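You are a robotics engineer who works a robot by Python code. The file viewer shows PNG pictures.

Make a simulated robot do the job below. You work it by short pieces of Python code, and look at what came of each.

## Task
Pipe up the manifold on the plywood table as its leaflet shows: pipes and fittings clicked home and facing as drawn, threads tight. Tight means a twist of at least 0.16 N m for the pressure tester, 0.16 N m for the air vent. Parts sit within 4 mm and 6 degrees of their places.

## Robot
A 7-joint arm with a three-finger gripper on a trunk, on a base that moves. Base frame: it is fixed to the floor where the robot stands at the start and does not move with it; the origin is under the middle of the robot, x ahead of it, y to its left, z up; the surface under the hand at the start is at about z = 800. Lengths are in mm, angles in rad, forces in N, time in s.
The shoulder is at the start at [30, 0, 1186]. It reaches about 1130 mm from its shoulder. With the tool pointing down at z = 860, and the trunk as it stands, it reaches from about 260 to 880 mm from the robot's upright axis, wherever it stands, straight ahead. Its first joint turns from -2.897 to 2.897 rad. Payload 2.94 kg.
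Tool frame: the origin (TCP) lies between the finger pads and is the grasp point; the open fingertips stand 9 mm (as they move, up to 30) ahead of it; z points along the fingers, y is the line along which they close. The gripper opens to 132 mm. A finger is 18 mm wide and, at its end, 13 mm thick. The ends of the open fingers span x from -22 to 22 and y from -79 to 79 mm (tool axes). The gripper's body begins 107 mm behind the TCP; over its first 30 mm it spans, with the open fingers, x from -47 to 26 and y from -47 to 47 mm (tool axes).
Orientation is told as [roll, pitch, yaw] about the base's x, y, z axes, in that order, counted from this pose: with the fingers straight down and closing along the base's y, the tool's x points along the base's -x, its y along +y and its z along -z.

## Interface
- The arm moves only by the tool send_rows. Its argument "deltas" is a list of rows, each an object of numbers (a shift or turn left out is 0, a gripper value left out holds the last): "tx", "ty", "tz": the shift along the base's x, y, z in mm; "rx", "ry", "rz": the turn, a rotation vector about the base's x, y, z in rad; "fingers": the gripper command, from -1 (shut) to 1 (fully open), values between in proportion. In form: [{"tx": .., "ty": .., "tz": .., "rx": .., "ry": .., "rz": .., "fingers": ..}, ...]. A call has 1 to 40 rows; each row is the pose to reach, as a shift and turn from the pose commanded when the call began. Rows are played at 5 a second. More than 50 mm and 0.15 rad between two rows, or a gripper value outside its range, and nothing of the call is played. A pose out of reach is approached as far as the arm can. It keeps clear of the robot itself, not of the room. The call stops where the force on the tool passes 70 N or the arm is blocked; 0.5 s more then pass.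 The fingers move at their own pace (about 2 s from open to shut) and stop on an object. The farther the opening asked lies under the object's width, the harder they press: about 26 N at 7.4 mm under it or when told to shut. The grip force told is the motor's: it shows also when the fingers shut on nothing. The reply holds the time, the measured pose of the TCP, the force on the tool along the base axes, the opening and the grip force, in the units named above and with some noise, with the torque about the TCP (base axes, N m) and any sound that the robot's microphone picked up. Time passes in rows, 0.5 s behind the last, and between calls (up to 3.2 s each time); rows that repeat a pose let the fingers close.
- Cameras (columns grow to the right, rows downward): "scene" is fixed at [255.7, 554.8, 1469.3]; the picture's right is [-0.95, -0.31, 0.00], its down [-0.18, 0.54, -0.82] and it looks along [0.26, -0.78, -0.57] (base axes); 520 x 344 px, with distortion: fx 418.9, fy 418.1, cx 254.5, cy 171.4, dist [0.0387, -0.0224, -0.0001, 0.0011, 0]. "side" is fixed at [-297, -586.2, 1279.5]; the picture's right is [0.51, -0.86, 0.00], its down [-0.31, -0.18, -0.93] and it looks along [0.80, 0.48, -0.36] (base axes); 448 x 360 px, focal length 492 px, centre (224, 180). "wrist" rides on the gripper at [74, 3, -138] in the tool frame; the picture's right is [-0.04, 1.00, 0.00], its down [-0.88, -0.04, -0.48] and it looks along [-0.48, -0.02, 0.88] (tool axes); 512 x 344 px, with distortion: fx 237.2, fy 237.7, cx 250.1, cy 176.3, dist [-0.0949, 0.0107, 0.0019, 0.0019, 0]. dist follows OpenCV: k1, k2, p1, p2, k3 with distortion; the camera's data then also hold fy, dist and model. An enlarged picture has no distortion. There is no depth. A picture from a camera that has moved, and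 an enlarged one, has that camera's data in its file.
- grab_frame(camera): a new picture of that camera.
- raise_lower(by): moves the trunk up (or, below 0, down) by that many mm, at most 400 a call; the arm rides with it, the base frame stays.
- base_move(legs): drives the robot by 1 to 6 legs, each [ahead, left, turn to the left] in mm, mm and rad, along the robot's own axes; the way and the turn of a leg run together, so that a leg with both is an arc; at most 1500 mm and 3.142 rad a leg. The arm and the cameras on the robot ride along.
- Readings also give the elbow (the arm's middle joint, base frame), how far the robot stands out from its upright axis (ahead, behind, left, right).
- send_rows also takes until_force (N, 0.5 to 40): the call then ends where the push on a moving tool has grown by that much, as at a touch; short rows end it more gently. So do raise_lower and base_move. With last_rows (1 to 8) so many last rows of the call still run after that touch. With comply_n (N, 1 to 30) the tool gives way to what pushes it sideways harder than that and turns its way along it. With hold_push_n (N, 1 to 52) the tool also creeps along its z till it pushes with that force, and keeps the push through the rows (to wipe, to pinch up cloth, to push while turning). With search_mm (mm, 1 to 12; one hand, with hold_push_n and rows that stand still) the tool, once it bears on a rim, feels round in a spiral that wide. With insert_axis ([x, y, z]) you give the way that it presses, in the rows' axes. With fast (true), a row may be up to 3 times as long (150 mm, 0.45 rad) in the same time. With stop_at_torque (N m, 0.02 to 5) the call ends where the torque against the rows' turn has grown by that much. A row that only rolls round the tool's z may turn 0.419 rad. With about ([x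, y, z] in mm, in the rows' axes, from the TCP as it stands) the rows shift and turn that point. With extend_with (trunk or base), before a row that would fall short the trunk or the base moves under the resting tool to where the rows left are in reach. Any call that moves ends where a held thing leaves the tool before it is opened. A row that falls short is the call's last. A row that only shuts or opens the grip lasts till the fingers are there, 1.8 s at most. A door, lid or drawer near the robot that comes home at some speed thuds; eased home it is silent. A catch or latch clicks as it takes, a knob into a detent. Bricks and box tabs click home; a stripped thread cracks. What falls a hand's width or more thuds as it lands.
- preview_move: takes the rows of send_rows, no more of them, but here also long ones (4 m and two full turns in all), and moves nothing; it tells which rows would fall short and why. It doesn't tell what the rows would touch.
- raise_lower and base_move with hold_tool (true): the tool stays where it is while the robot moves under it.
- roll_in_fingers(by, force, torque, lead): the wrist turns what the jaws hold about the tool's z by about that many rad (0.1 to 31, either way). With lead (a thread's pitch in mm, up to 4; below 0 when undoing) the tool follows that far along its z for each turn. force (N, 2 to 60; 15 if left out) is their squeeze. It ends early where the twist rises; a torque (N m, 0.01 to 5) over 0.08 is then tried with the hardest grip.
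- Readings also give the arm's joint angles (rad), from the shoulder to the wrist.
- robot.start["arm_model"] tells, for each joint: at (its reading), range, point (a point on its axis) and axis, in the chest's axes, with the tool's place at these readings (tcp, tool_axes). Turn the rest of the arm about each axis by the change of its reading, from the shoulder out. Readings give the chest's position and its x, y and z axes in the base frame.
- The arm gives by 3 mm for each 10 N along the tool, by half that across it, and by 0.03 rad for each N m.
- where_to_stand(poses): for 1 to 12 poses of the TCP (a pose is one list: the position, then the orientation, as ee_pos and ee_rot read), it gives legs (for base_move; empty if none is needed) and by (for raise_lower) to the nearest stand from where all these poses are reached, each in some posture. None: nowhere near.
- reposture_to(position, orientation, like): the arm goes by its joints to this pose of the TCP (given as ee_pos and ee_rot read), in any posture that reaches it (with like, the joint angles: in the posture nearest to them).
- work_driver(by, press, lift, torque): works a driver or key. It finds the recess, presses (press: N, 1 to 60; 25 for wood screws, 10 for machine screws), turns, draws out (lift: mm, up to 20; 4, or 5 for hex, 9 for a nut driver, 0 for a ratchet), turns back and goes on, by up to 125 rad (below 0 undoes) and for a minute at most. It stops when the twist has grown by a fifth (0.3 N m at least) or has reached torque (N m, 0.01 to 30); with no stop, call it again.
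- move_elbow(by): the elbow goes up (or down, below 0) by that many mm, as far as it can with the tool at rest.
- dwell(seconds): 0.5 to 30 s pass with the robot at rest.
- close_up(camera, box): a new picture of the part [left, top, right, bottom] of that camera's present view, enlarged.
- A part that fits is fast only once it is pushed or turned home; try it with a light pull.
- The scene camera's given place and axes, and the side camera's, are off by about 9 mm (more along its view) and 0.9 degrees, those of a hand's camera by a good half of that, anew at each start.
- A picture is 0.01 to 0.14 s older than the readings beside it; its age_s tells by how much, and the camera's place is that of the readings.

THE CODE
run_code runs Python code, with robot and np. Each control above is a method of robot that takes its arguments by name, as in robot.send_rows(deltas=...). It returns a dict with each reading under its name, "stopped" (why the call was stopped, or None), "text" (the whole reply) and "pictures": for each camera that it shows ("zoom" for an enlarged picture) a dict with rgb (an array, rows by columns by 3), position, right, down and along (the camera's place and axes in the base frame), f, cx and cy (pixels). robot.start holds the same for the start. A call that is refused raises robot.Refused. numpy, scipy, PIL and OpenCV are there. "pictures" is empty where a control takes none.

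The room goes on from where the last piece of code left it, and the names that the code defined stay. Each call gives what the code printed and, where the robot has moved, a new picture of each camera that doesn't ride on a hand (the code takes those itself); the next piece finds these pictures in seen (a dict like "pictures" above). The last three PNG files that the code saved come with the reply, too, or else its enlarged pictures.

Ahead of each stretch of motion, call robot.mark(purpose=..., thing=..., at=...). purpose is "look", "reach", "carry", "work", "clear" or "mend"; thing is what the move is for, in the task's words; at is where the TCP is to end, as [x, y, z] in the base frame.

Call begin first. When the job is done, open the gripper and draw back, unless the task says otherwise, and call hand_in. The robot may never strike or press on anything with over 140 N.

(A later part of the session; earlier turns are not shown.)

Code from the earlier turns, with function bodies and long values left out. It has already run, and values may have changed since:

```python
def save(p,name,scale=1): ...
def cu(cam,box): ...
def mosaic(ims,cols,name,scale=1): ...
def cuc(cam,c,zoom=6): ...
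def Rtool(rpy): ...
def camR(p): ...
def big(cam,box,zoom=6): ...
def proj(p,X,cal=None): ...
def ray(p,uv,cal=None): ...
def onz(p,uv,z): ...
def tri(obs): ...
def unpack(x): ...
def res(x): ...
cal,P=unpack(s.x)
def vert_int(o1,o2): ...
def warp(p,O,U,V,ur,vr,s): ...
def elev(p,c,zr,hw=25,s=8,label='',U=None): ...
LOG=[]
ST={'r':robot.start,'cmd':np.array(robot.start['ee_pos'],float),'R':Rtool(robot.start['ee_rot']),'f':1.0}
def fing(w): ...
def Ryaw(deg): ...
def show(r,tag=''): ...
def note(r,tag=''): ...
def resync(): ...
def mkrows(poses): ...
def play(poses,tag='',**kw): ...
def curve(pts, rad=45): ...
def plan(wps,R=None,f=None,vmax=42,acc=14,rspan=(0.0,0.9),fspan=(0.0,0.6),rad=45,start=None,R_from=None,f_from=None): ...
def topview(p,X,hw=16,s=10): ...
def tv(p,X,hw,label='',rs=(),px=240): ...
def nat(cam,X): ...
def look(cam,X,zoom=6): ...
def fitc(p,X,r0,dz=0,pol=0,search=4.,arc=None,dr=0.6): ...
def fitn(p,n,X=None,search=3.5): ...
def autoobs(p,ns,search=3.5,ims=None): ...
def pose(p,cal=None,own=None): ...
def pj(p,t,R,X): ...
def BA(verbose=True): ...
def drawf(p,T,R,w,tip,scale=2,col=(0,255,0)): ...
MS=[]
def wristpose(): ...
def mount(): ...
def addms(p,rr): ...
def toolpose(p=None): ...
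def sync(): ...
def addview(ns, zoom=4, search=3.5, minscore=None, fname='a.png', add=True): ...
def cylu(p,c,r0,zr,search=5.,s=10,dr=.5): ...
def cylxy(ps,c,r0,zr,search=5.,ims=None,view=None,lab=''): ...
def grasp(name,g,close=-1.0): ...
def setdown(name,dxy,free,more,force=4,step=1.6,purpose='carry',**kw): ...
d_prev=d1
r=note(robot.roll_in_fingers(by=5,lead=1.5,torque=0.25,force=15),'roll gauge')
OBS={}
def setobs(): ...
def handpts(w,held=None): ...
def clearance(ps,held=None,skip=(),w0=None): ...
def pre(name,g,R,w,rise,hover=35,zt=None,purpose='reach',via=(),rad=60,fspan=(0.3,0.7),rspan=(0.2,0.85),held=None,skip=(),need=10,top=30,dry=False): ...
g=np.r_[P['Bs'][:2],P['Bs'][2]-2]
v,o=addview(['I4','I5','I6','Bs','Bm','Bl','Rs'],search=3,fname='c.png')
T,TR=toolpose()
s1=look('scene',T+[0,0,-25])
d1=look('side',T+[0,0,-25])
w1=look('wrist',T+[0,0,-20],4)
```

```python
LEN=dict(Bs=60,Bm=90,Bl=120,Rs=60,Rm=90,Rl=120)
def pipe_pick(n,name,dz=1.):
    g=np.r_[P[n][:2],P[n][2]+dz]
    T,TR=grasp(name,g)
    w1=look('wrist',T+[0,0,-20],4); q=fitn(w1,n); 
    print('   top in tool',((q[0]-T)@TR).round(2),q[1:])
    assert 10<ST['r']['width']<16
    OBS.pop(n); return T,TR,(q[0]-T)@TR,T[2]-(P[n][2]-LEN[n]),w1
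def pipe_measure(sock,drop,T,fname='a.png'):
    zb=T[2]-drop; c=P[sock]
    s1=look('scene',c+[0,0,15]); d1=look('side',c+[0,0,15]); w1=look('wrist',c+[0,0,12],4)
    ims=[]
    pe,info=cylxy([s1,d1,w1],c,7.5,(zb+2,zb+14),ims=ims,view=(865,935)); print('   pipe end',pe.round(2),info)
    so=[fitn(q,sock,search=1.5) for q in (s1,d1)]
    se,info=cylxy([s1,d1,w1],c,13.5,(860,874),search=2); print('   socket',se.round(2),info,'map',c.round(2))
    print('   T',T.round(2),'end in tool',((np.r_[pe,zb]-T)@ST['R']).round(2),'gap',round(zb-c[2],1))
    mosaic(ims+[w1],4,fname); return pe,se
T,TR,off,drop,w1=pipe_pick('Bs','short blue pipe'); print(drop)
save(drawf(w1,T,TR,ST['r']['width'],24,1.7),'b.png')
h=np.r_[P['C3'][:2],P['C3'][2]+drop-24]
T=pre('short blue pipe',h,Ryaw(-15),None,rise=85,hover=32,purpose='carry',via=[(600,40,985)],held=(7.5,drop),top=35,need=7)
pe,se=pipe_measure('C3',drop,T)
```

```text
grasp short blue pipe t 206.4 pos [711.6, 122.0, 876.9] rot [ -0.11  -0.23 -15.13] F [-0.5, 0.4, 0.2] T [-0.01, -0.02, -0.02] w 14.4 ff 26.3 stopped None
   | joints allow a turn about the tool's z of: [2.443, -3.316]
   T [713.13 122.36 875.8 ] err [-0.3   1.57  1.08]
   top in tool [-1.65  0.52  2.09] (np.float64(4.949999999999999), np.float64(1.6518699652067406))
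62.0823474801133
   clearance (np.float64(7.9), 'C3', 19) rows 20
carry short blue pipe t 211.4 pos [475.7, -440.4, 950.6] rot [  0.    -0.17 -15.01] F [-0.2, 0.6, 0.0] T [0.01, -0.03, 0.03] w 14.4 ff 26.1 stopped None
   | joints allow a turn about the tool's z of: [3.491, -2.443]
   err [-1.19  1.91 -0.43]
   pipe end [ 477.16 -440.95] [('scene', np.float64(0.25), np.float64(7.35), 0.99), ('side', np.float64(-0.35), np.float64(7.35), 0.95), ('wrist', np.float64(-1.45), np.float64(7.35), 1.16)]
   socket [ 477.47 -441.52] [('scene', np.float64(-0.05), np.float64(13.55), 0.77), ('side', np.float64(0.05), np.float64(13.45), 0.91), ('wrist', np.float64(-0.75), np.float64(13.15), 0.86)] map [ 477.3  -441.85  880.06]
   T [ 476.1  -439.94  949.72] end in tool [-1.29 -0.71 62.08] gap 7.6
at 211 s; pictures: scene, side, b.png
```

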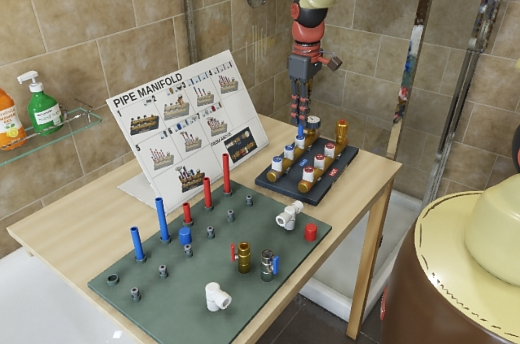

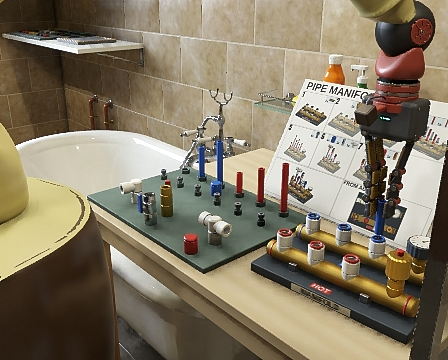

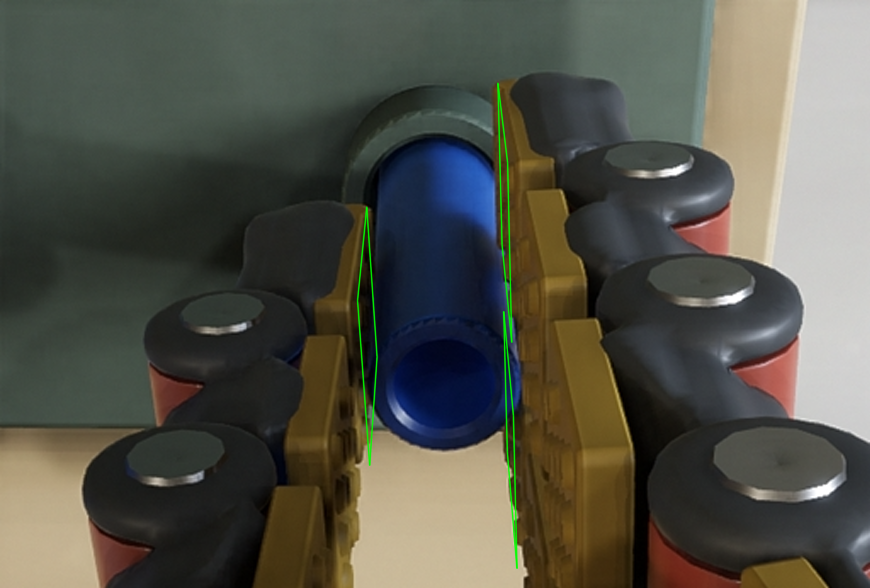

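View /workdir/runs/start0/a.png

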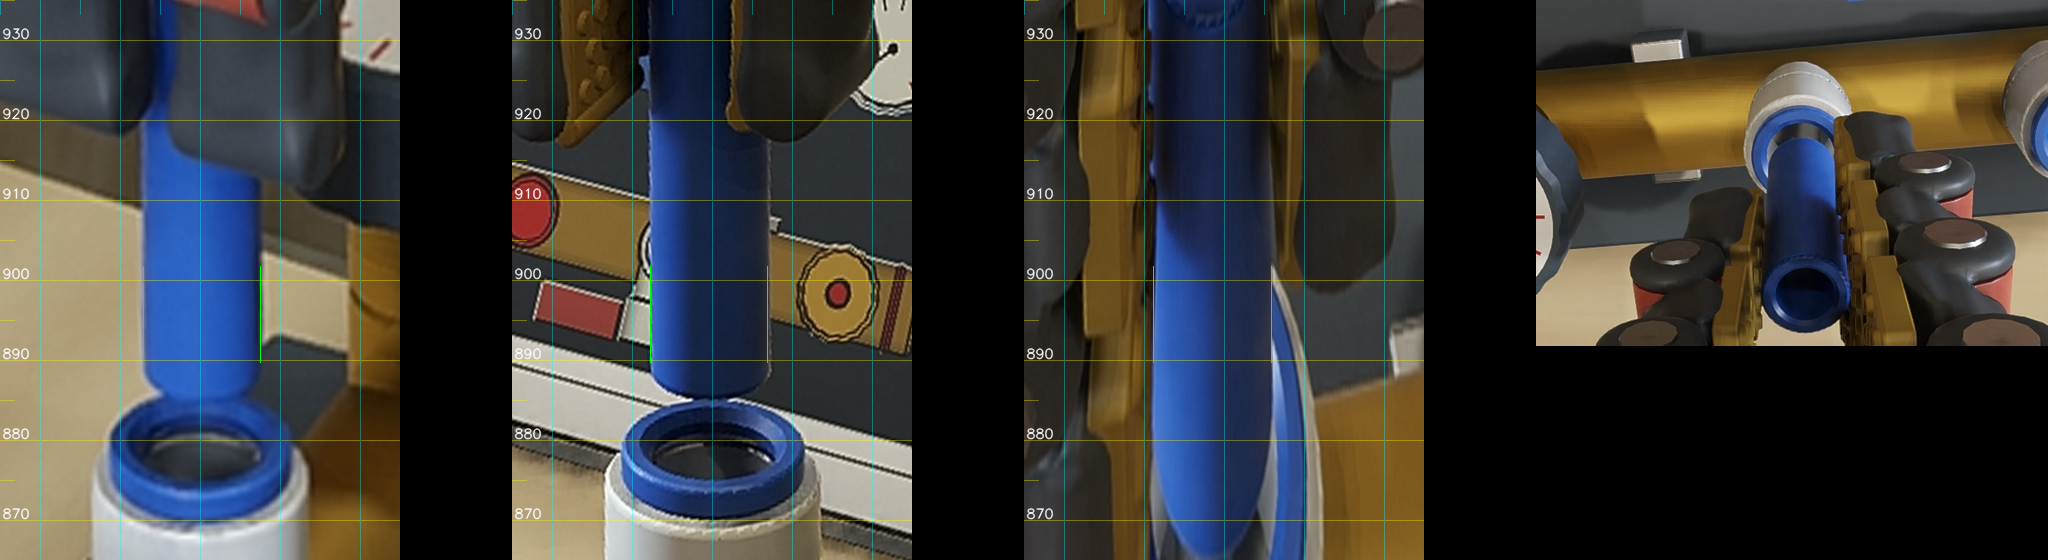

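```python
T=setdown('short blue pipe',(0.3,-0.4),7,34,force=25,step=2.5,purpose='work')
print('depth',P['C3'][2]-(T[2]-drop))
s1=look('scene',P['C3']+[0,0,20]); d1=look('side',P['C3']+[0,0,20]); w1=look('wrist',T+[0,0,-20],4)
mosaic([elev(q,P['C3'],(860,935),25,8) for q in (s1,d1)]+[w1],3,'a.png')
```

```text
short blue pipe down t 214.9 pos [476.4, -441.9, 917.6] rot [ -0.34  -0.4  -14.95] F [-4.8, -0.1, 17.5] T [-0.02, 0.06, 0.05] w 13.8 ff 26.0 stopped None
   | joints allow a turn about the tool's z of: [3.491, -2.443]
   | heard: snap
   T [ 477.55 -442.36  917.13] moved [  1.44  -2.42 -32.59]
depth 25.014795680862676
at 215 s; pictures: scene, side, a.png
```

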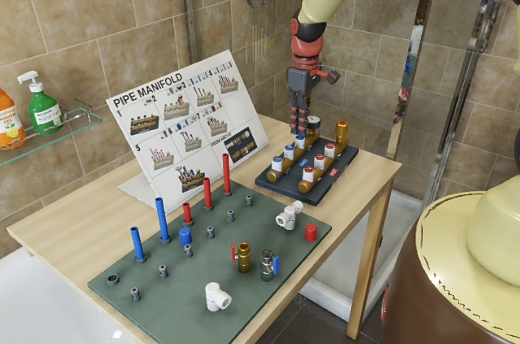

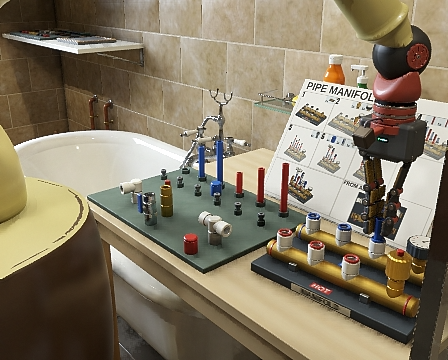

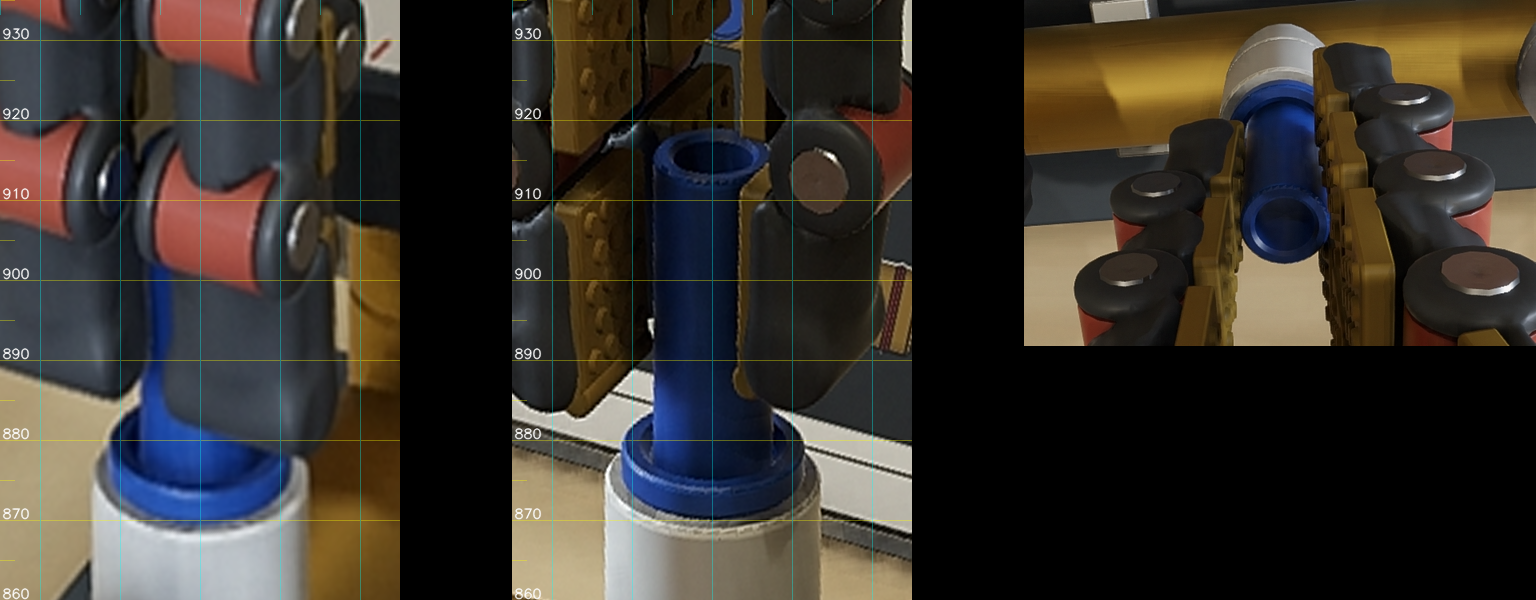

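```python
def pull(name,up=5.):
    T,_=toolpose(); c=ST['cmd'].copy(); R_=ST['R']; z=T[2]+up
    robot.mark(purpose='work',thing=name,at=[float(T[0]),float(T[1]),float(T[2]+1)])
    ps=[(np.r_[c[:2],c[2]+(z-c[2])*a],R_,None) for a in (.55,1,1)]
    r=play(ps,'pull '+name); T2,_=toolpose(); print('   rose',(T2-T).round(2)); return r,T2[2]-T[2]
r,dz=pull('short blue pipe')
d2=look('side',P['C3']+[0,0,20])
mosaic([elev(q,P['C3'],(860,935),25,8) for q in (d1,d2)],3,'a.png')
```

```text
pull short blue pipe t 215.6 pos [476.4, -441.8, 917.6] rot [ -0.23   0.06 -15.01] F [-0.8, -5.0, -11.0] T [-0.17, 0.01, 0.05] w 13.8 ff 25.9 stopped None
   | joints allow a turn about the tool's z of: [3.491, -2.443]
   rose [-1.21  0.25 -0.82]
at 216 s; pictures: scene, side, a.png
```

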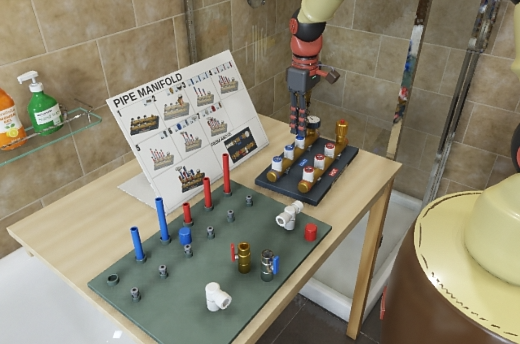

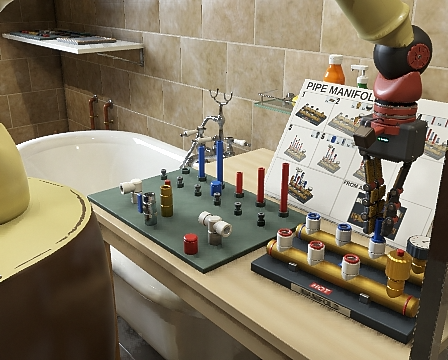

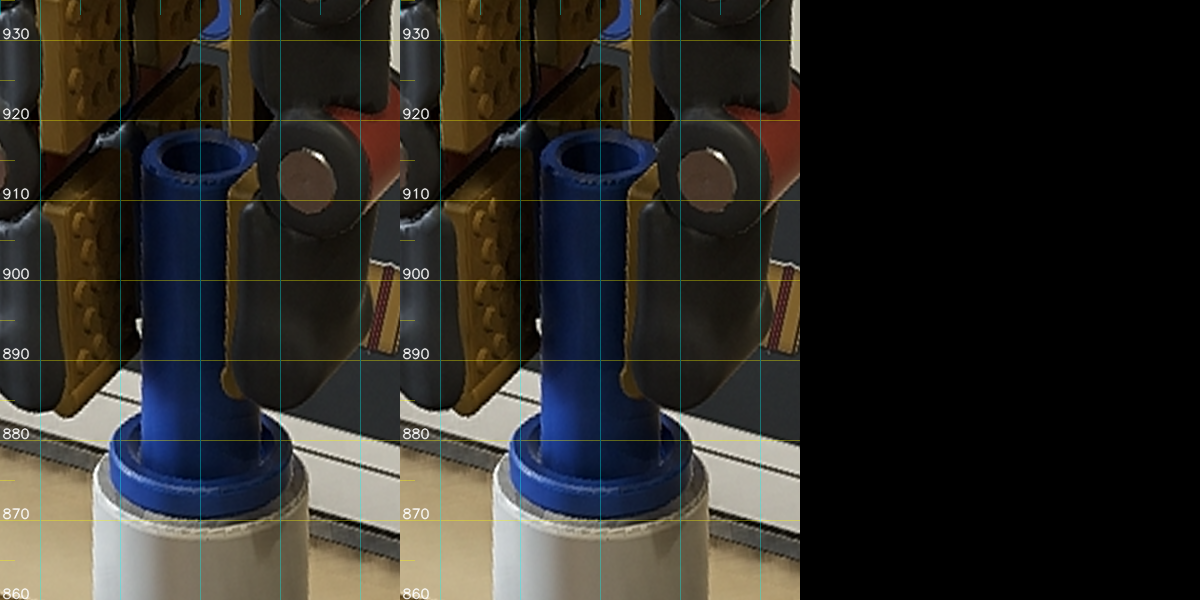

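```python
GC=np.array([-1.4,0.1,0])
def release(name,w):
    robot.mark(purpose='clear',thing=name,at=(ST['cmd']+[0,0,50]).tolist())
    r=play([(ST['cmd'].copy(),ST['R'],fing(w))],'release '+name); return r
def seen_at(n,T=None,zoom=4,search=3.5):
    # where the wrist camera sees the top of n, relative to the tool as that same picture places it
    w1=look('wrist',P[n],zoom); q=fitn(w1,n,search=search); print('   seen',n,(q[0]-P[n]).round(2),np.round(q[1:],2)); return q[0],q[2],w1
def pipe_pick(n,name,dz=1.):
    X,sc,_=seen_at(n)
    if sc<1.4: X=P[n]
    g=np.r_[X[:2],P[n][2]+dz]-ST['R']@GC
    T,TR=grasp(name,g)
    w1=look('wrist',T+[0,0,-20],4); q=fitn(w1,n); 
    print('   top in tool',((q[0]-T)@TR).round(2),q[1:])
    assert 10<ST['r']['width']<16
    OBS.pop(n); return T,TR,(q[0]-T)@TR,T[2]-(P[n][2]-LEN[n]),w1
def pipe_measure(sock,drop,T,fname='a.png'):
    zb=T[2]-drop; c=P[sock]
    s1=look('scene',c+[0,0,22]); d1=look('side',c+[0,0,22]); w1=look('wrist',c+[0,0,12],4)
    ims=[]
    pe,info=cylxy([s1,d1],c,7.5,(zb+2,zb+14),ims=ims,view=(865,935)); print('   pipe end',pe.round(2),info)
    pu,info=cylxy([s1,d1],c,7.5,(zb+16,zb+26)); print('   pipe up ',pu.round(2),info)
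    se,info=cylxy([s1,d1],c,13.5,(860,874),search=2); print('   socket',se.round(2),info,'map',c.round(2))
    print('   T',T.round(2),'end in tool',((np.r_[pe,zb]-T)@ST['R']).round(2),'gap',round(zb-c[2],1),'shift',(se-pe).round(2))
    mosaic(ims+[w1],3,fname); return pe,se
DEPTH=24.7
def placed_pipe(n,sock): OBS['p'+sock]=(*P[sock][:2],7.5,P[sock][2]-DEPTH+LEN[n])
print(np.mean([m[0] for m in MS],0),np.std([m[0] for m in MS],0))
RP=Ryaw(-15)
release('short blue pipe',32); placed_pipe('Bs','C3')
g=np.r_[P['Bm'][:2],P['Bm'][2]-4]-RP@GC
T=pre('medium blue pipe',g,RP,32,rise=75,hover=42,via=[(600,-60,995)],skip=('pC3','C3','Bm'),need=9)
T,TR,off,drop,w1=pipe_pick('Bm','medium blue pipe',dz=-4); print(drop)
h=np.r_[P['C2'][:2],P['C2'][2]+drop-24]-RP@GC
T=pre('medium blue pipe',h,RP,None,rise=85,hover=32,purpose='carry',via=[(590,0,1005)],held=(7.5,drop),top=35,need=7)
pe,se=pipe_measure('C2',drop,T)
```

```text
[  73.437    2.869 -136.928] [0.823 0.769 0.668]
release short blue pipe t 217.3 pos [475.9, -440.0, 918.6] rot [ -0.11  -0.06 -15.13] F [0.5, 0.3, -0.3] T [0.02, 0.0, -0.01] w 31.6 ff 0.1 stopped None
   | mean force: [0.46, -0.64, 0.03]
   | joints allow a turn about the tool's z of: [3.491, -2.443]
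   | heard: pop
   clearance (np.float64(12.9), 'Bl', 15) rows 18
reach medium blue pipe t 222.1 pos [690.7, 56.3, 943.7] rot [  0.06  -0.4  -15.18] F [0.0, 0.0, 0.4] T [0.02, 0.01, -0.04] w 31.6 ff 0.1 stopped None
   | joints allow a turn about the tool's z of: [2.618, -3.316]
   err [0.65 1.1  1.34]
   seen Bm [0.44 0.44 0.  ] [4.95 2.37]
grasp medium blue pipe t 225.1 pos [689.8, 54.1, 900.8] rot [  0.    -0.34 -15.13] F [0.2, 0.2, 0.0] T [-0.01, -0.02, 0.01] w 14.4 ff 25.5 stopped None
   | joints allow a turn about the tool's z of: [2.618, -3.316]
   T [690.34  54.5  899.52] err [-0.43 -0.39 -0.23]
   top in tool [-2.33 -0.01 -4.22] (np.float64(4.949999999999999), np.float64(1.7490895950724434))
85.76652420546122
   clearance (np.float64(7.9), 'C2', 16) rows 17
carry medium blue pipe t 229.6 pos [488.9, -379.6, 974.8] rot [  0.11  -0.34 -15.13] F [0.7, -1.0, -0.7] T [-0.01, -0.01, 0.03] w 14.4 ff 25.5 stopped None
   | joints allow a turn about the tool's z of: [3.316, -2.443]
   err [ 0.23 -1.43 -0.08]
   pipe end [ 490.27 -379.49] [('scene', np.float64(1.4), np.float64(7.3), 0.93), ('side', np.float64(0.7), np.float64(7.5), 1.06)]
   pipe up  [ 490.26 -379.65] [('scene', np.float64(1.45), np.float64(7.35), 1.03), ('side', np.float64(0.85), np.float64(7.45), 1.23)]
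   socket [ 491.65 -378.4 ] [('scene', np.float64(-0.2), np.float64(13.5), 0.73), ('side', np.float64(0.0), np.float64(13.5), 0.87)] map [ 491.45 -378.45  880.06]
   T [ 490.31 -379.61  973.74] end in tool [ 0.07  0.11 85.77] gap 7.9 shift [1.38 1.09]
at 230 s; pictures: scene, side, a.png
```

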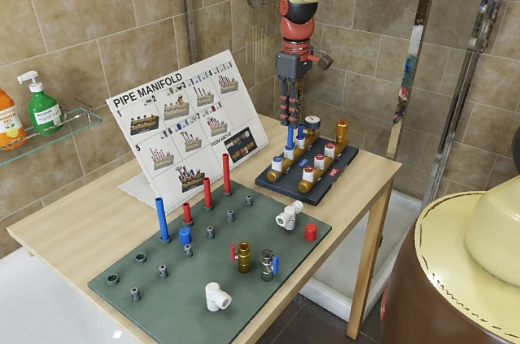

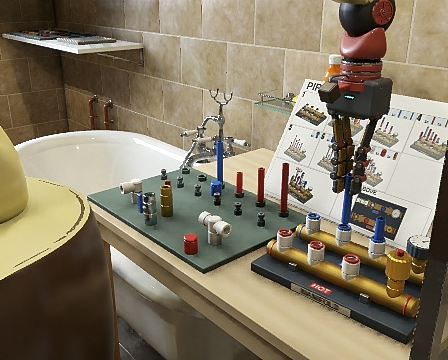

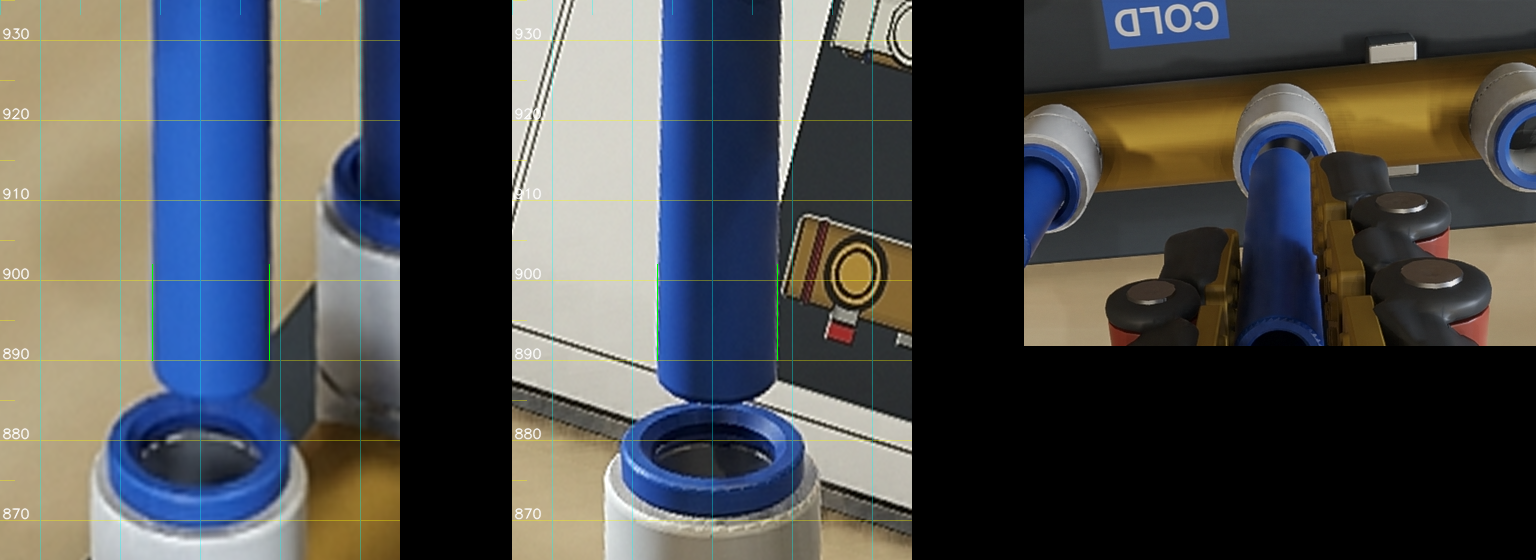

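```python
print(LOG[-4][1]['text'] if False else '')
for tag,rr in LOG[-8:]: print(tag,rr['time'],rr['force'],[l for l in rr['text'].split('\n') if 'heard' in l])
c=P['C3']
d3=look('side',c+[0,0,20]); s3=look('scene',c+[0,0,20]); w3=look('wrist',c+[0,0,25],4)
mosaic([elev(q,c,(865,930),20,11) for q in (d2,d3,s3)]+[w3],4,'a.png',0.95)
def ztop(p,c,z0,r0=4.85,dz=-0.5,pol=1):
    q=fitc(p,np.r_[c[:2],z0],r0,dz,pol,search=6); t,_=pose(p); d=q[0]-t
    s=((c[:2]-t[:2])@d[:2])/(d[:2]@d[:2]); return (t+d*s)[2],q[1],q[2]
print(ztop(d2,c,915.4),ztop(d3,c,915.4),ztop(s3,c,915.4))
```

```text
grasp short blue pipe 206.4 [-0.5, 0.4, 0.2] []
carry short blue pipe 211.4 [-0.2, 0.6, 0.0] []
short blue pipe down 214.9 [-4.8, -0.1, 17.5] ['heard: snap']
pull short blue pipe 215.6 [-0.8, -5.0, -11.0] []
release short blue pipe 217.3 [0.5, 0.3, -0.3] ['heard: pop']
reach medium blue pipe 222.1 [0.0, 0.0, 0.4] []
grasp medium blue pipe 225.1 [0.2, 0.2, 0.0] []
carry medium blue pipe 229.6 [0.7, -1.0, -0.7] []
(np.float64(915.8070952839296), np.float64(4.75), np.float64(2.1107763621995286)) (np.float64(917.0594207206666), np.float64(4.79), np.float64(2.684625275586192)) (np.float64(917.3184712658727), np.float64(4.81), np.float64(2.1947935963403813))
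at 230 s; pictures: a.png
```

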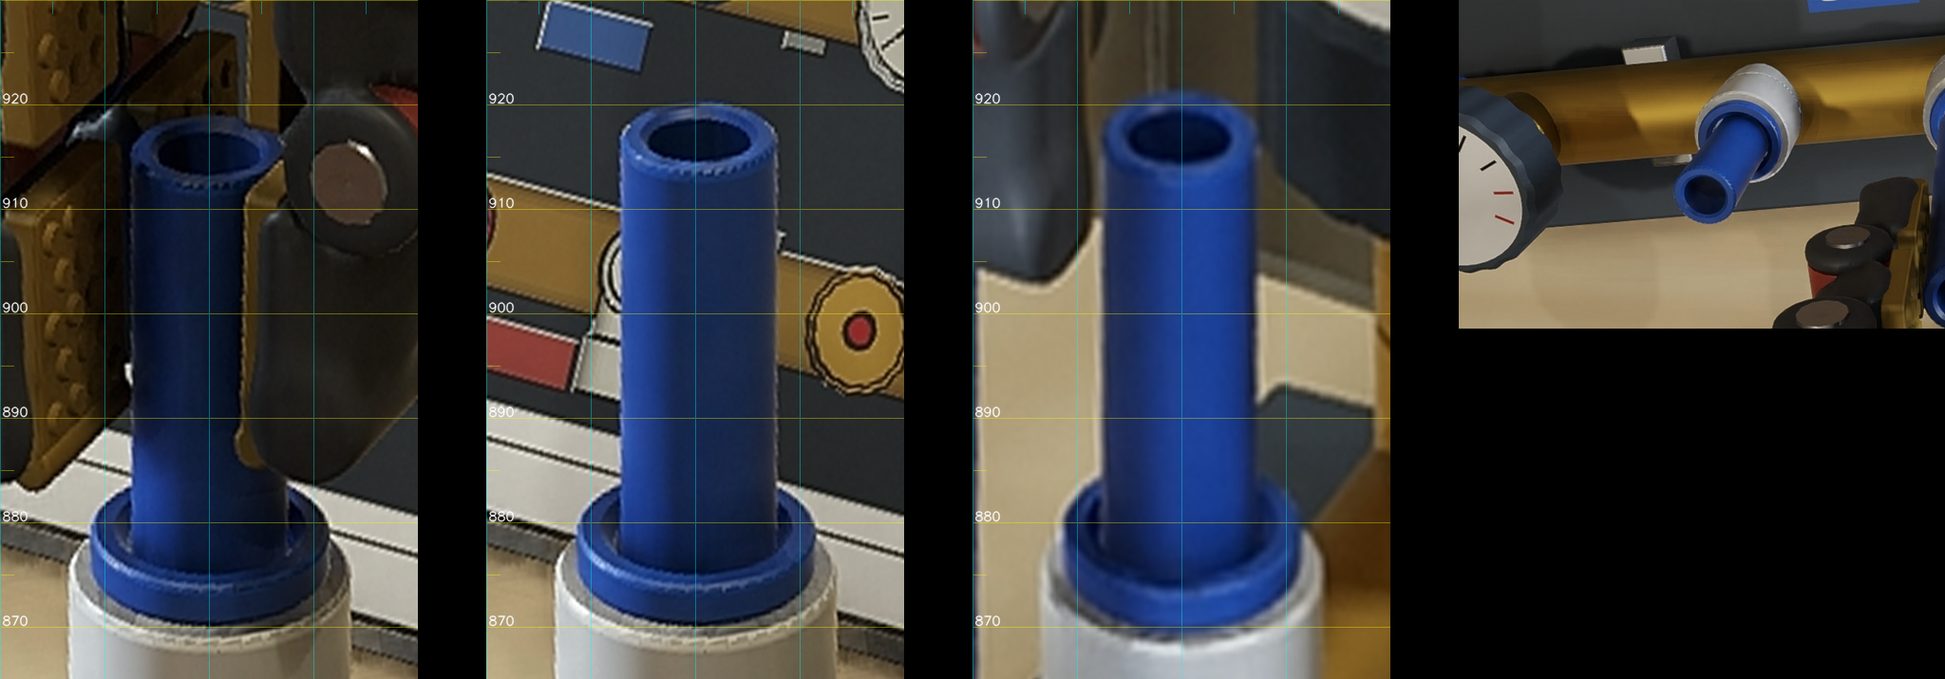

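```python
def heard(r): return [l[6:].strip() for l in r['text'].split('\n') if l.startswith('heard')]
def pull(name,N=3.5):
    T,_=toolpose(); c=ST['cmd'].copy(); R_=ST['R']; F0=max(0,ST['r']['force'][2]); e0=np.array(ST['r']['ee_pos'])
    robot.mark(purpose='work',thing=name,at=[float(T[0]),float(T[1]),float(T[2]+1)])
    n=int(np.ceil((F0+N)*0.45/0.8))+3
    ps=[(c+[0,0,0.8*i],R_,None) for i in range(1,n+1)]
    r=play(ps,'pull '+name,until_force=float(F0+N)); print('   F0',F0,'rose',(np.array(r['ee_pos'])-e0).round(2)); return r
T=setdown('medium blue pipe',se-pe,7,40,force=22,step=2.5,purpose='work')
print('depth',P['C2'][2]-(T[2]-drop))
d1=look('side',P['C2']+[0,0,50]); print(ztop(d1,P['C2'],945.5))
mosaic([elev(d1,P['C2'],(900,965),25,8)],3,'a.png')
```

```text
medium blue pipe down t 233.7 pos [490.9, -379.1, 938.6] rot [  0.17  -0.4  -15.07] F [-0.3, 1.7, 0.0] T [0.05, 0.03, 0.03] w 13.5 ff 26.0 stopped stopped in row 18: the force on the tool changed by as much as was asked; the commanded pose now lies on the row's line, as far along as the tool got
   | joints allow a turn about the tool's z of: [3.316, -2.443]
   | heard: snap
   | stopped in row 18: the force on the tool changed by as much as was asked; the commanded pose now lies on the row's line, as far along as the tool got
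   T [ 490.71 -379.    939.22] moved [  0.4    0.62 -34.52]
depth 26.60780165974211
(np.float64(945.8348481713475), np.float64(4.31), np.float64(1.8032366749914408))
at 234 s; pictures: scene, side, a.png
```

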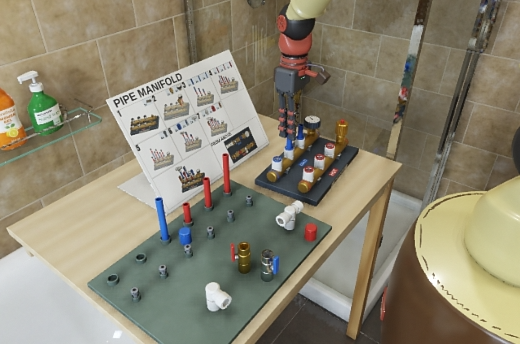

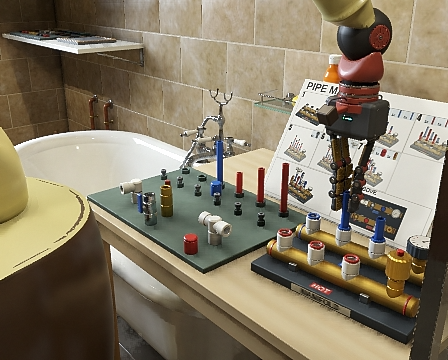

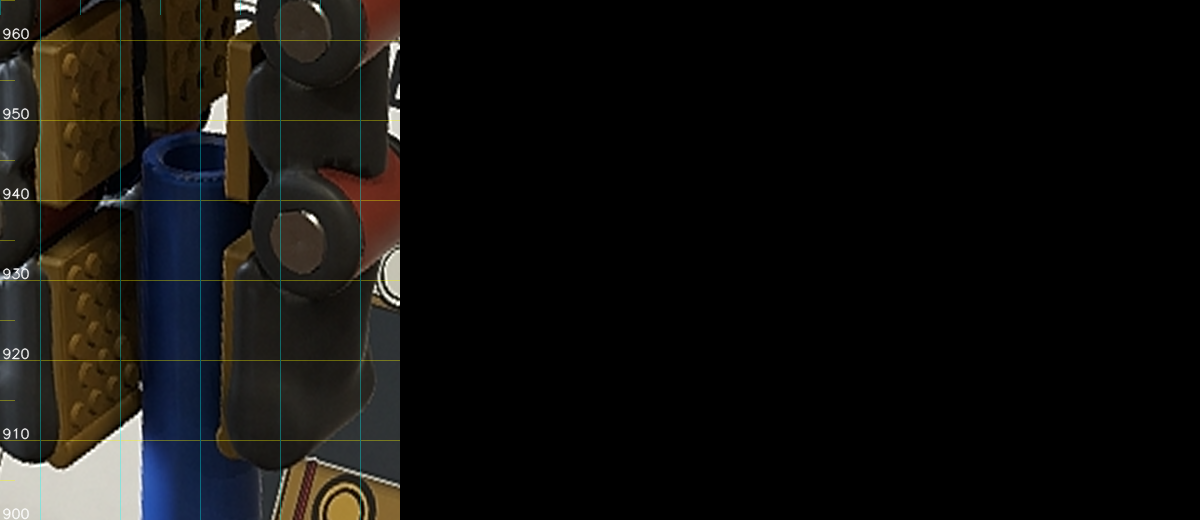

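```python
r=pull('medium blue pipe'); assert r['stopped'] and not heard(r)
r=release('medium blue pipe',32); placed_pipe('Bm','C2')
d1=look('side',P['C2']+[0,0,50]); print(ztop(d1,P['C2'],945.5))
mosaic([elev(d1,P['C2'],(900,965),25,8)],3,'a.png')
```

```text
pull medium blue pipe t 235.0 pos [490.8, -378.8, 938.6] rot [ -0.06  -0.57 -15.01] F [2.2, -1.1, -0.3] T [0.01, -0.03, 0.01] w 13.5 ff 26.3 stopped stopped in row 4: the force on the tool changed by as much as was asked; the commanded pose now lies on the row's line, as far along as the tool got
   | joints allow a turn about the tool's z of: [3.316, -2.443]
   | stopped in row 4: the force on the tool changed by as much as was asked; the commanded pose now lies on the row's line, as far along as the tool got
   F0 0 rose [-0.1  0.3  0. ]
release medium blue pipe t 235.9 pos [491.1, -378.5, 941.0] rot [ -0.06  -0.46 -15.01] F [0.5, -0.1, -1.3] T [0.0, -0.01, 0.0] w 31.7 ff 0.1 stopped None
   | mean force: [1.05, -0.68, -0.57]
   | joints allow a turn about the tool's z of: [3.316, -2.443]
(np.float64(945.8143131527382), np.float64(4.71), np.float64(2.297743230768093))
at 236 s; pictures: scene, side, a.png
```

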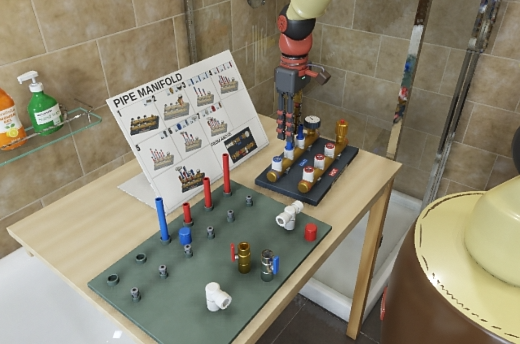

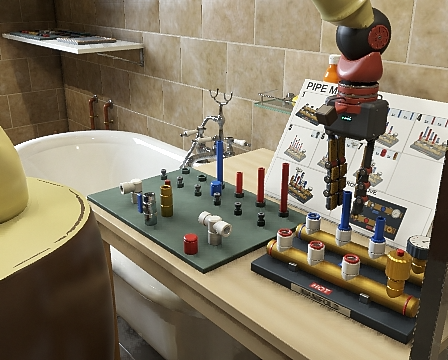

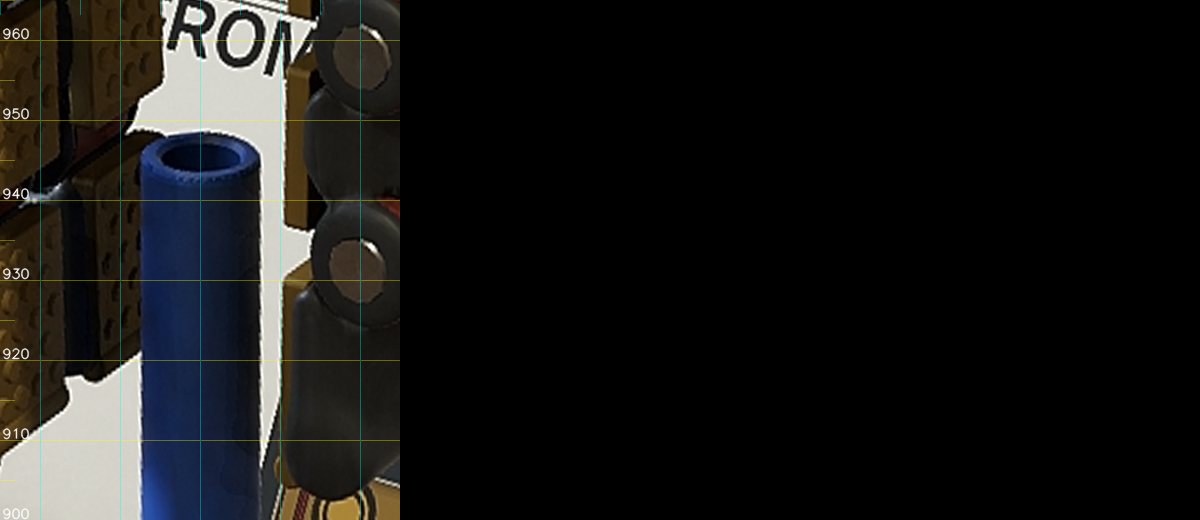

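```python
T=sync()
g=np.r_[P['C3'][:2],919.]-RP@GC
robot.mark(purpose='mend',thing='short blue pipe',at=g.tolist())
ps=plan([T+[0,0,55],np.r_[g[:2],T[2]+55],g+[0,0,32]],rad=28,vmax=30,acc=12); print(clearance(ps,skip=('pC2',)),clearance(ps[2:],skip=('pC3',)),[p[0].round() for p in ps])
r=play(ps,'to short pipe')
w1=look('wrist',np.r_[P['C3'][:2],917.1],4); q=fitc(w1,np.r_[P['C3'][:2],917.1],4.85,-.5,1,3); print(q)
g=np.r_[q[0][:2],919.]-RP@GC
T,TR=grasp('short blue pipe',g)
c=ST['cmd'].copy(); robot.mark(purpose='mend',thing='short blue pipe',at=(c+[0,0,29]).tolist())
r=play([(c+[0,0,z],ST['R'],None) for z in (3,8,15,22,27,29)],'lift clear')
T,TR=toolpose(); drop=T[2]-(29+857.1)
pe,se=pipe_measure('C3',drop,T)
```

```text
(np.float64(11.3), 'pC3', 6) (np.float64(2.0), 'pC2', 0) [array([ 491., -378.,  947.]), array([ 491., -378.,  967.]), array([ 488., -392.,  991.]), array([ 481., -420.,  993.]), array([ 476., -441.,  976.]), array([ 476., -442.,  958.]), array([ 476., -442.,  951.])]
to short pipe t 237.7 pos [473.6, -441.5, 953.0] rot [ -0.06  -0.46 -15.01] F [0.1, 0.1, 0.0] T [-0.01, -0.03, 0.01] w 31.7 ff 0.2 stopped None
   | joints allow a turn about the tool's z of: [3.491, -2.443]
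(array([ 479.216, -441.147,  917.1  ]), np.float64(5.21), np.float64(1.7484642803714907))
grasp short blue pipe t 239.6 pos [478.7, -442.1, 917.5] rot [  0.06  -0.34 -15.18] F [-0.1, 0.3, 0.8] T [0.01, 0.0, 0.04] w 13.6 ff 25.9 stopped None
   | joints allow a turn about the tool's z of: [3.491, -2.443]
   T [ 478.08 -441.69  918.08] err [ 0.24 -0.81 -0.92]
lift clear t 241.2 pos [478.2, -441.1, 946.2] rot [  0.06  -0.34 -15.18] F [-1.0, 1.4, -0.9] T [0.02, -0.01, 0.01] w 13.6 ff 25.7 stopped None
   | joints allow a turn about the tool's z of: [3.491, -2.443]
   pipe end [ 478.36 -441.54] [('scene', np.float64(-1.1), np.float64(7.3), 1.08), ('side', np.float64(-0.1), np.float64(7.3), 0.97)]
   pipe up  [ 478.29 -441.25] [('scene', np.float64(-1.1), np.float64(7.3), 0.77), ('side', np.float64(-0.4), np.float64(7.5), 0.95)]
   socket [ 477.31 -441.9 ] [('scene', np.float64(0.0), np.float64(13.6), 0.68), ('side', np.float64(0.05), np.float64(13.45), 0.91)] map [ 477.3  -441.85  880.06]
   T [ 478.85 -442.15  946.94] end in tool [ 1.24  0.52 60.83] gap 6.0 shift [-1.05 -0.35]
at 241 s; pictures: scene, side, a.png
```

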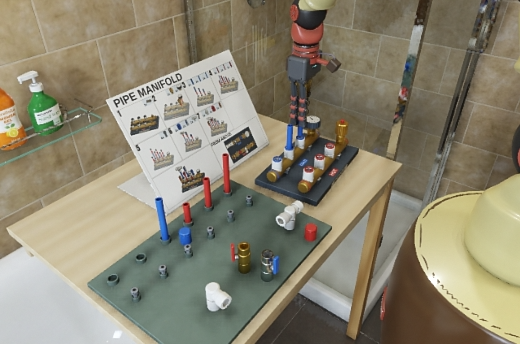

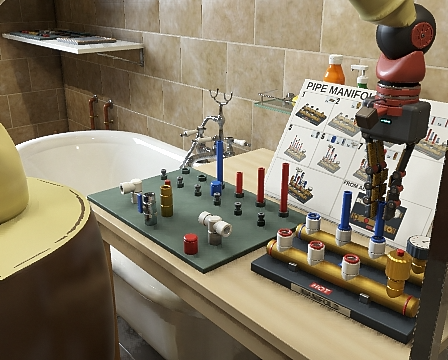

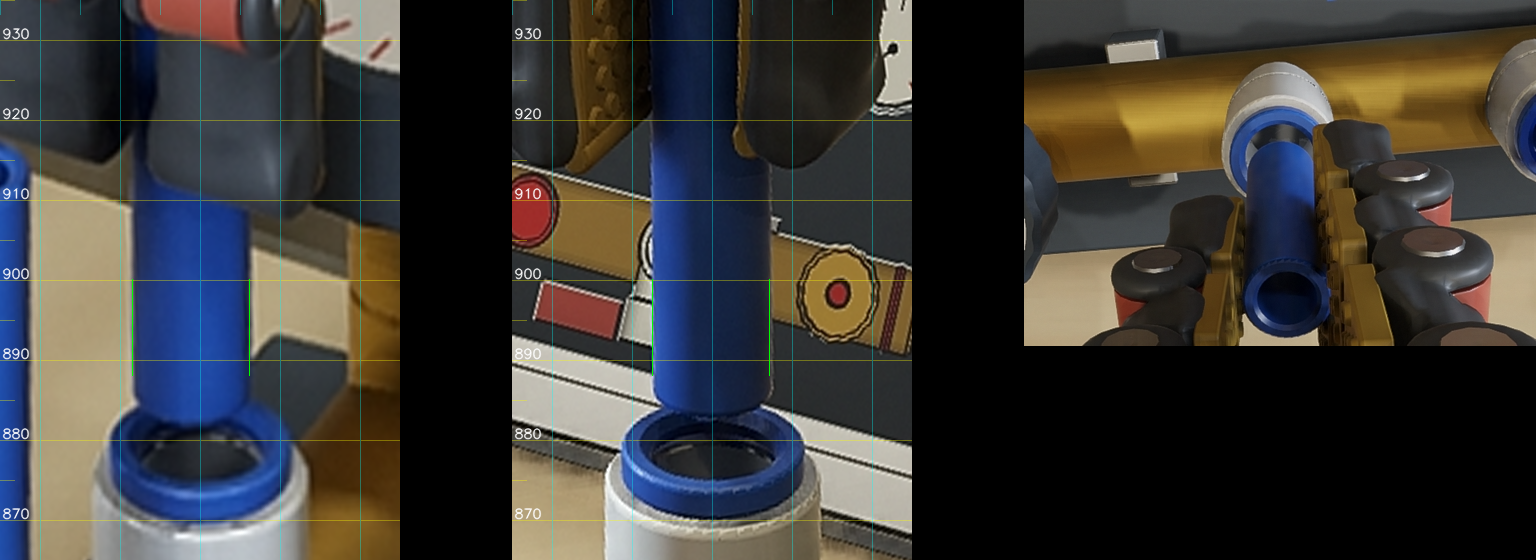

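```python
def pipe_seat(n,name,sock,shift,gap,purpose='work'):
    T=setdown(name,shift,max(gap-1,4),40,force=21,step=2.5,purpose=purpose); h=heard(ST['r'])
    zt=P[sock][2]-24.3+LEN[n]
    assert 'snap' in ' '.join(h) and 'pop' not in ' '.join(h), 'no snap'
    r=pull(name); assert r['stopped'] and not heard(r)
    r=release(name,32); placed_pipe(n,sock); assert not heard(r)
    d1=look('side',np.r_[P[sock][:2],zt]); z=ztop(d1,P[sock],zt); print('   top',np.round(z,2),'expected',round(zt,2))
    return d1
d1=pipe_seat('Bs','short blue pipe','C3',se-pe,6,'mend')
mosaic([elev(d1,P['C3'],(870,935),25,8)],3,'a.png')
```

```text
short blue pipe down t 245.3 pos [477.8, -442.3, 917.2] rot [  0.06  -0.23 -15.18] F [-2.6, 1.2, 4.3] T [0.01, 0.04, -0.03] w 13.6 ff 26.0 stopped stopped in row 18: the force on the tool changed by as much as was asked; the commanded pose now lies on the row's line, as far along as the tool got
   | joints allow a turn about the tool's z of: [3.491, -2.443]
   | heard: snap
   | stopped in row 18: the force on the tool changed by as much as was asked; the commanded pose now lies on the row's line, as far along as the tool got
   T [ 478.11 -443.51  915.17] moved [ -0.74  -1.36 -31.77]
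pull short blue pipe t 247.1 pos [477.6, -442.1, 917.2] rot [ -0.11  -0.46 -15.07] F [1.2, -1.8, -1.8] T [-0.04, -0.02, 0.04] w 13.6 ff 26.6 stopped stopped in row 7: the force on the tool changed by as much as was asked; the commanded pose now lies on the row's line, as far along as the tool got
   | joints allow a turn about the tool's z of: [3.491, -2.443]
   | stopped in row 7: the force on the tool changed by as much as was asked; the commanded pose now lies on the row's line, as far along as the tool got
   F0 4.3 rose [-0.2  0.2  0. ]
release short blue pipe t 248.1 pos [476.9, -440.8, 915.8] rot [  0.11  -0.29 -15.01] F [0.1, -0.2, -0.6] T [0.01, 0.01, -0.01] w 31.6 ff 0.1 stopped None
   | mean force: [0.29, -0.85, -0.43]
   | joints allow a turn about the tool's z of: [3.491, -2.443]
   top [915.72   4.75   2.24] expected 915.76
at 248 s; pictures: scene, side, a.png
```

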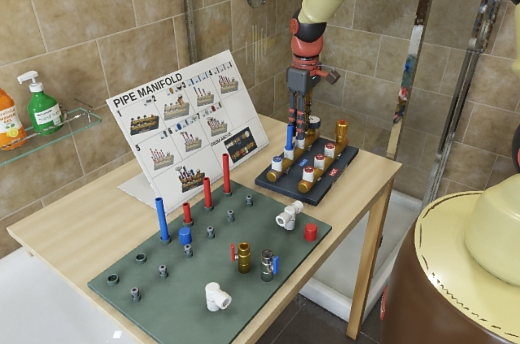

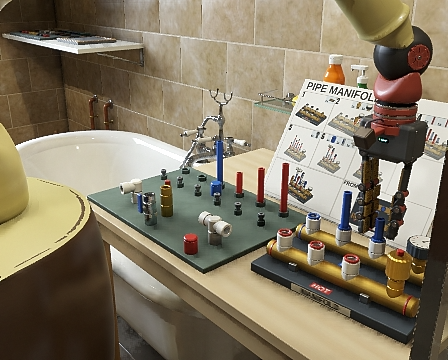

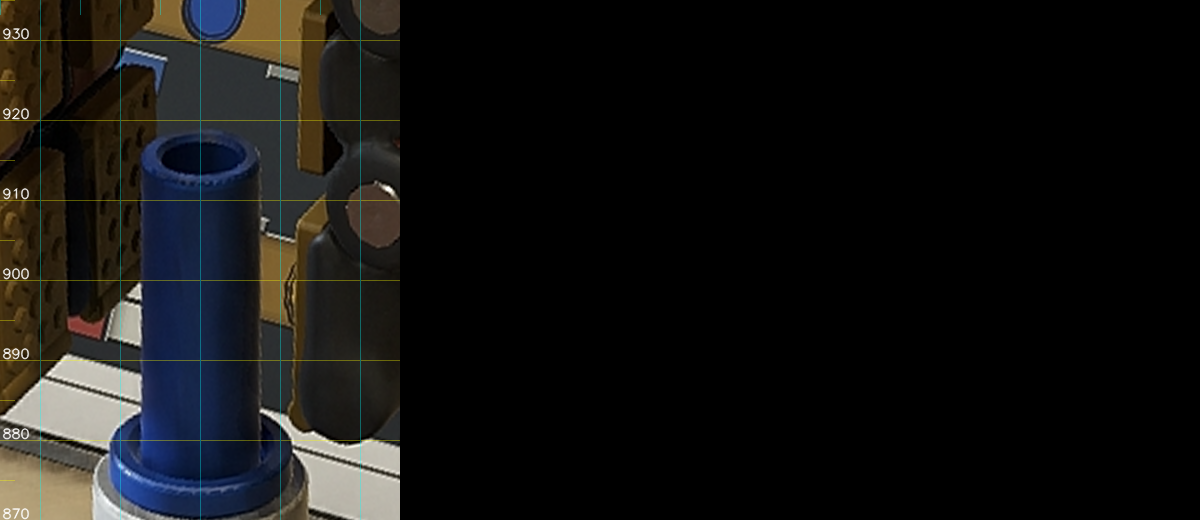

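```python
def pipe_fetch(n,name,sock,dz,rise,via1,via2,skip,rise2=85):
    g=np.r_[P[n][:2],P[n][2]+dz]-RP@GC
    sync()
    T=pre(name,g,RP,32,rise=rise,hover=38-dz,via=via1,skip=skip+(n,),need=9)
    T,TR,off,drop,w1=pipe_pick(n,name,dz=dz)
    h=np.r_[P[sock][:2],P[sock][2]+drop-24]-RP@np.array([-0.5,0,0])
    T=pre(name,h,RP,None,rise=rise2,hover=32,purpose='carry',via=via2,held=(7.5,drop),top=35,need=7)
    pe,se=pipe_measure(sock,drop,T); return pe,se,drop,T
pe,se,drop,T=pipe_fetch('Bl','long blue pipe','C1',-8,95,[],[(580,-40,1030)],('pC3','C3'))
```

```text
clearance (np.float64(19.0), 'pC2', 0) rows 17
reach long blue pipe t 252.5 pos [667.5, -13.5, 971.0] rot [  0.     0.06 -15.01] F [0.8, 0.2, -0.3] T [0.01, 0.0, 0.0] w 31.6 ff 0.1 stopped None
   | joints allow a turn about the tool's z of: [2.618, -3.142]
   err [ 1.1  -0.23 -0.41]
   seen Bl [1.54 0.54 0.  ] [4.95 2.48]
grasp long blue pipe t 254.9 pos [666.7, -10.1, 925.1] rot [ -0.06   0.17 -15.01] F [-0.4, -0.2, -0.9] T [-0.02, -0.01, -0.01] w 14.7 ff 26.2 stopped None
   | joints allow a turn about the tool's z of: [2.618, -3.142]
   T [668.5  -10.92 924.84] err [-1.68  0.7  -0.94]
   top in tool [-2.69  0.25 -8.95] (np.float64(4.909999999999999), np.float64(1.6972186735276162))
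   clearance (np.float64(7.9), 'C1', 13) rows 14
carry long blue pipe t 258.8 pos [503.7, -314.4, 1000.2] rot [  0.     0.17 -15.01] F [0.2, -1.3, 0.8] T [-0.03, 0.0, -0.02] w 14.7 ff 26.0 stopped None
   | joints allow a turn about the tool's z of: [3.316, -2.618]
   err [-2.2   0.58  1.02]
   pipe end [ 504.83 -315.31] [('scene', np.float64(0.9), np.float64(7.3), 0.99), ('side', np.float64(-0.05), np.float64(7.45), 1.42)]
   pipe up  [ 504.88 -315.29] [('scene', np.float64(0.85), np.float64(7.35), 1.01), ('side', np.float64(-0.05), np.float64(7.45), 1.4)]
   socket [ 505.81 -314.92] [('scene', np.float64(-0.15), np.float64(13.55), 0.8), ('side', np.float64(-0.1), np.float64(13.5), 1.1)] map [ 505.7  -315.07  880.12]
   T [ 503.01 -314.36 1000.2 ] end in tool [ -2.    -0.45 111.06] gap 9.0 shift [0.98 0.39]
at 259 s; pictures: scene, side, a.png
```

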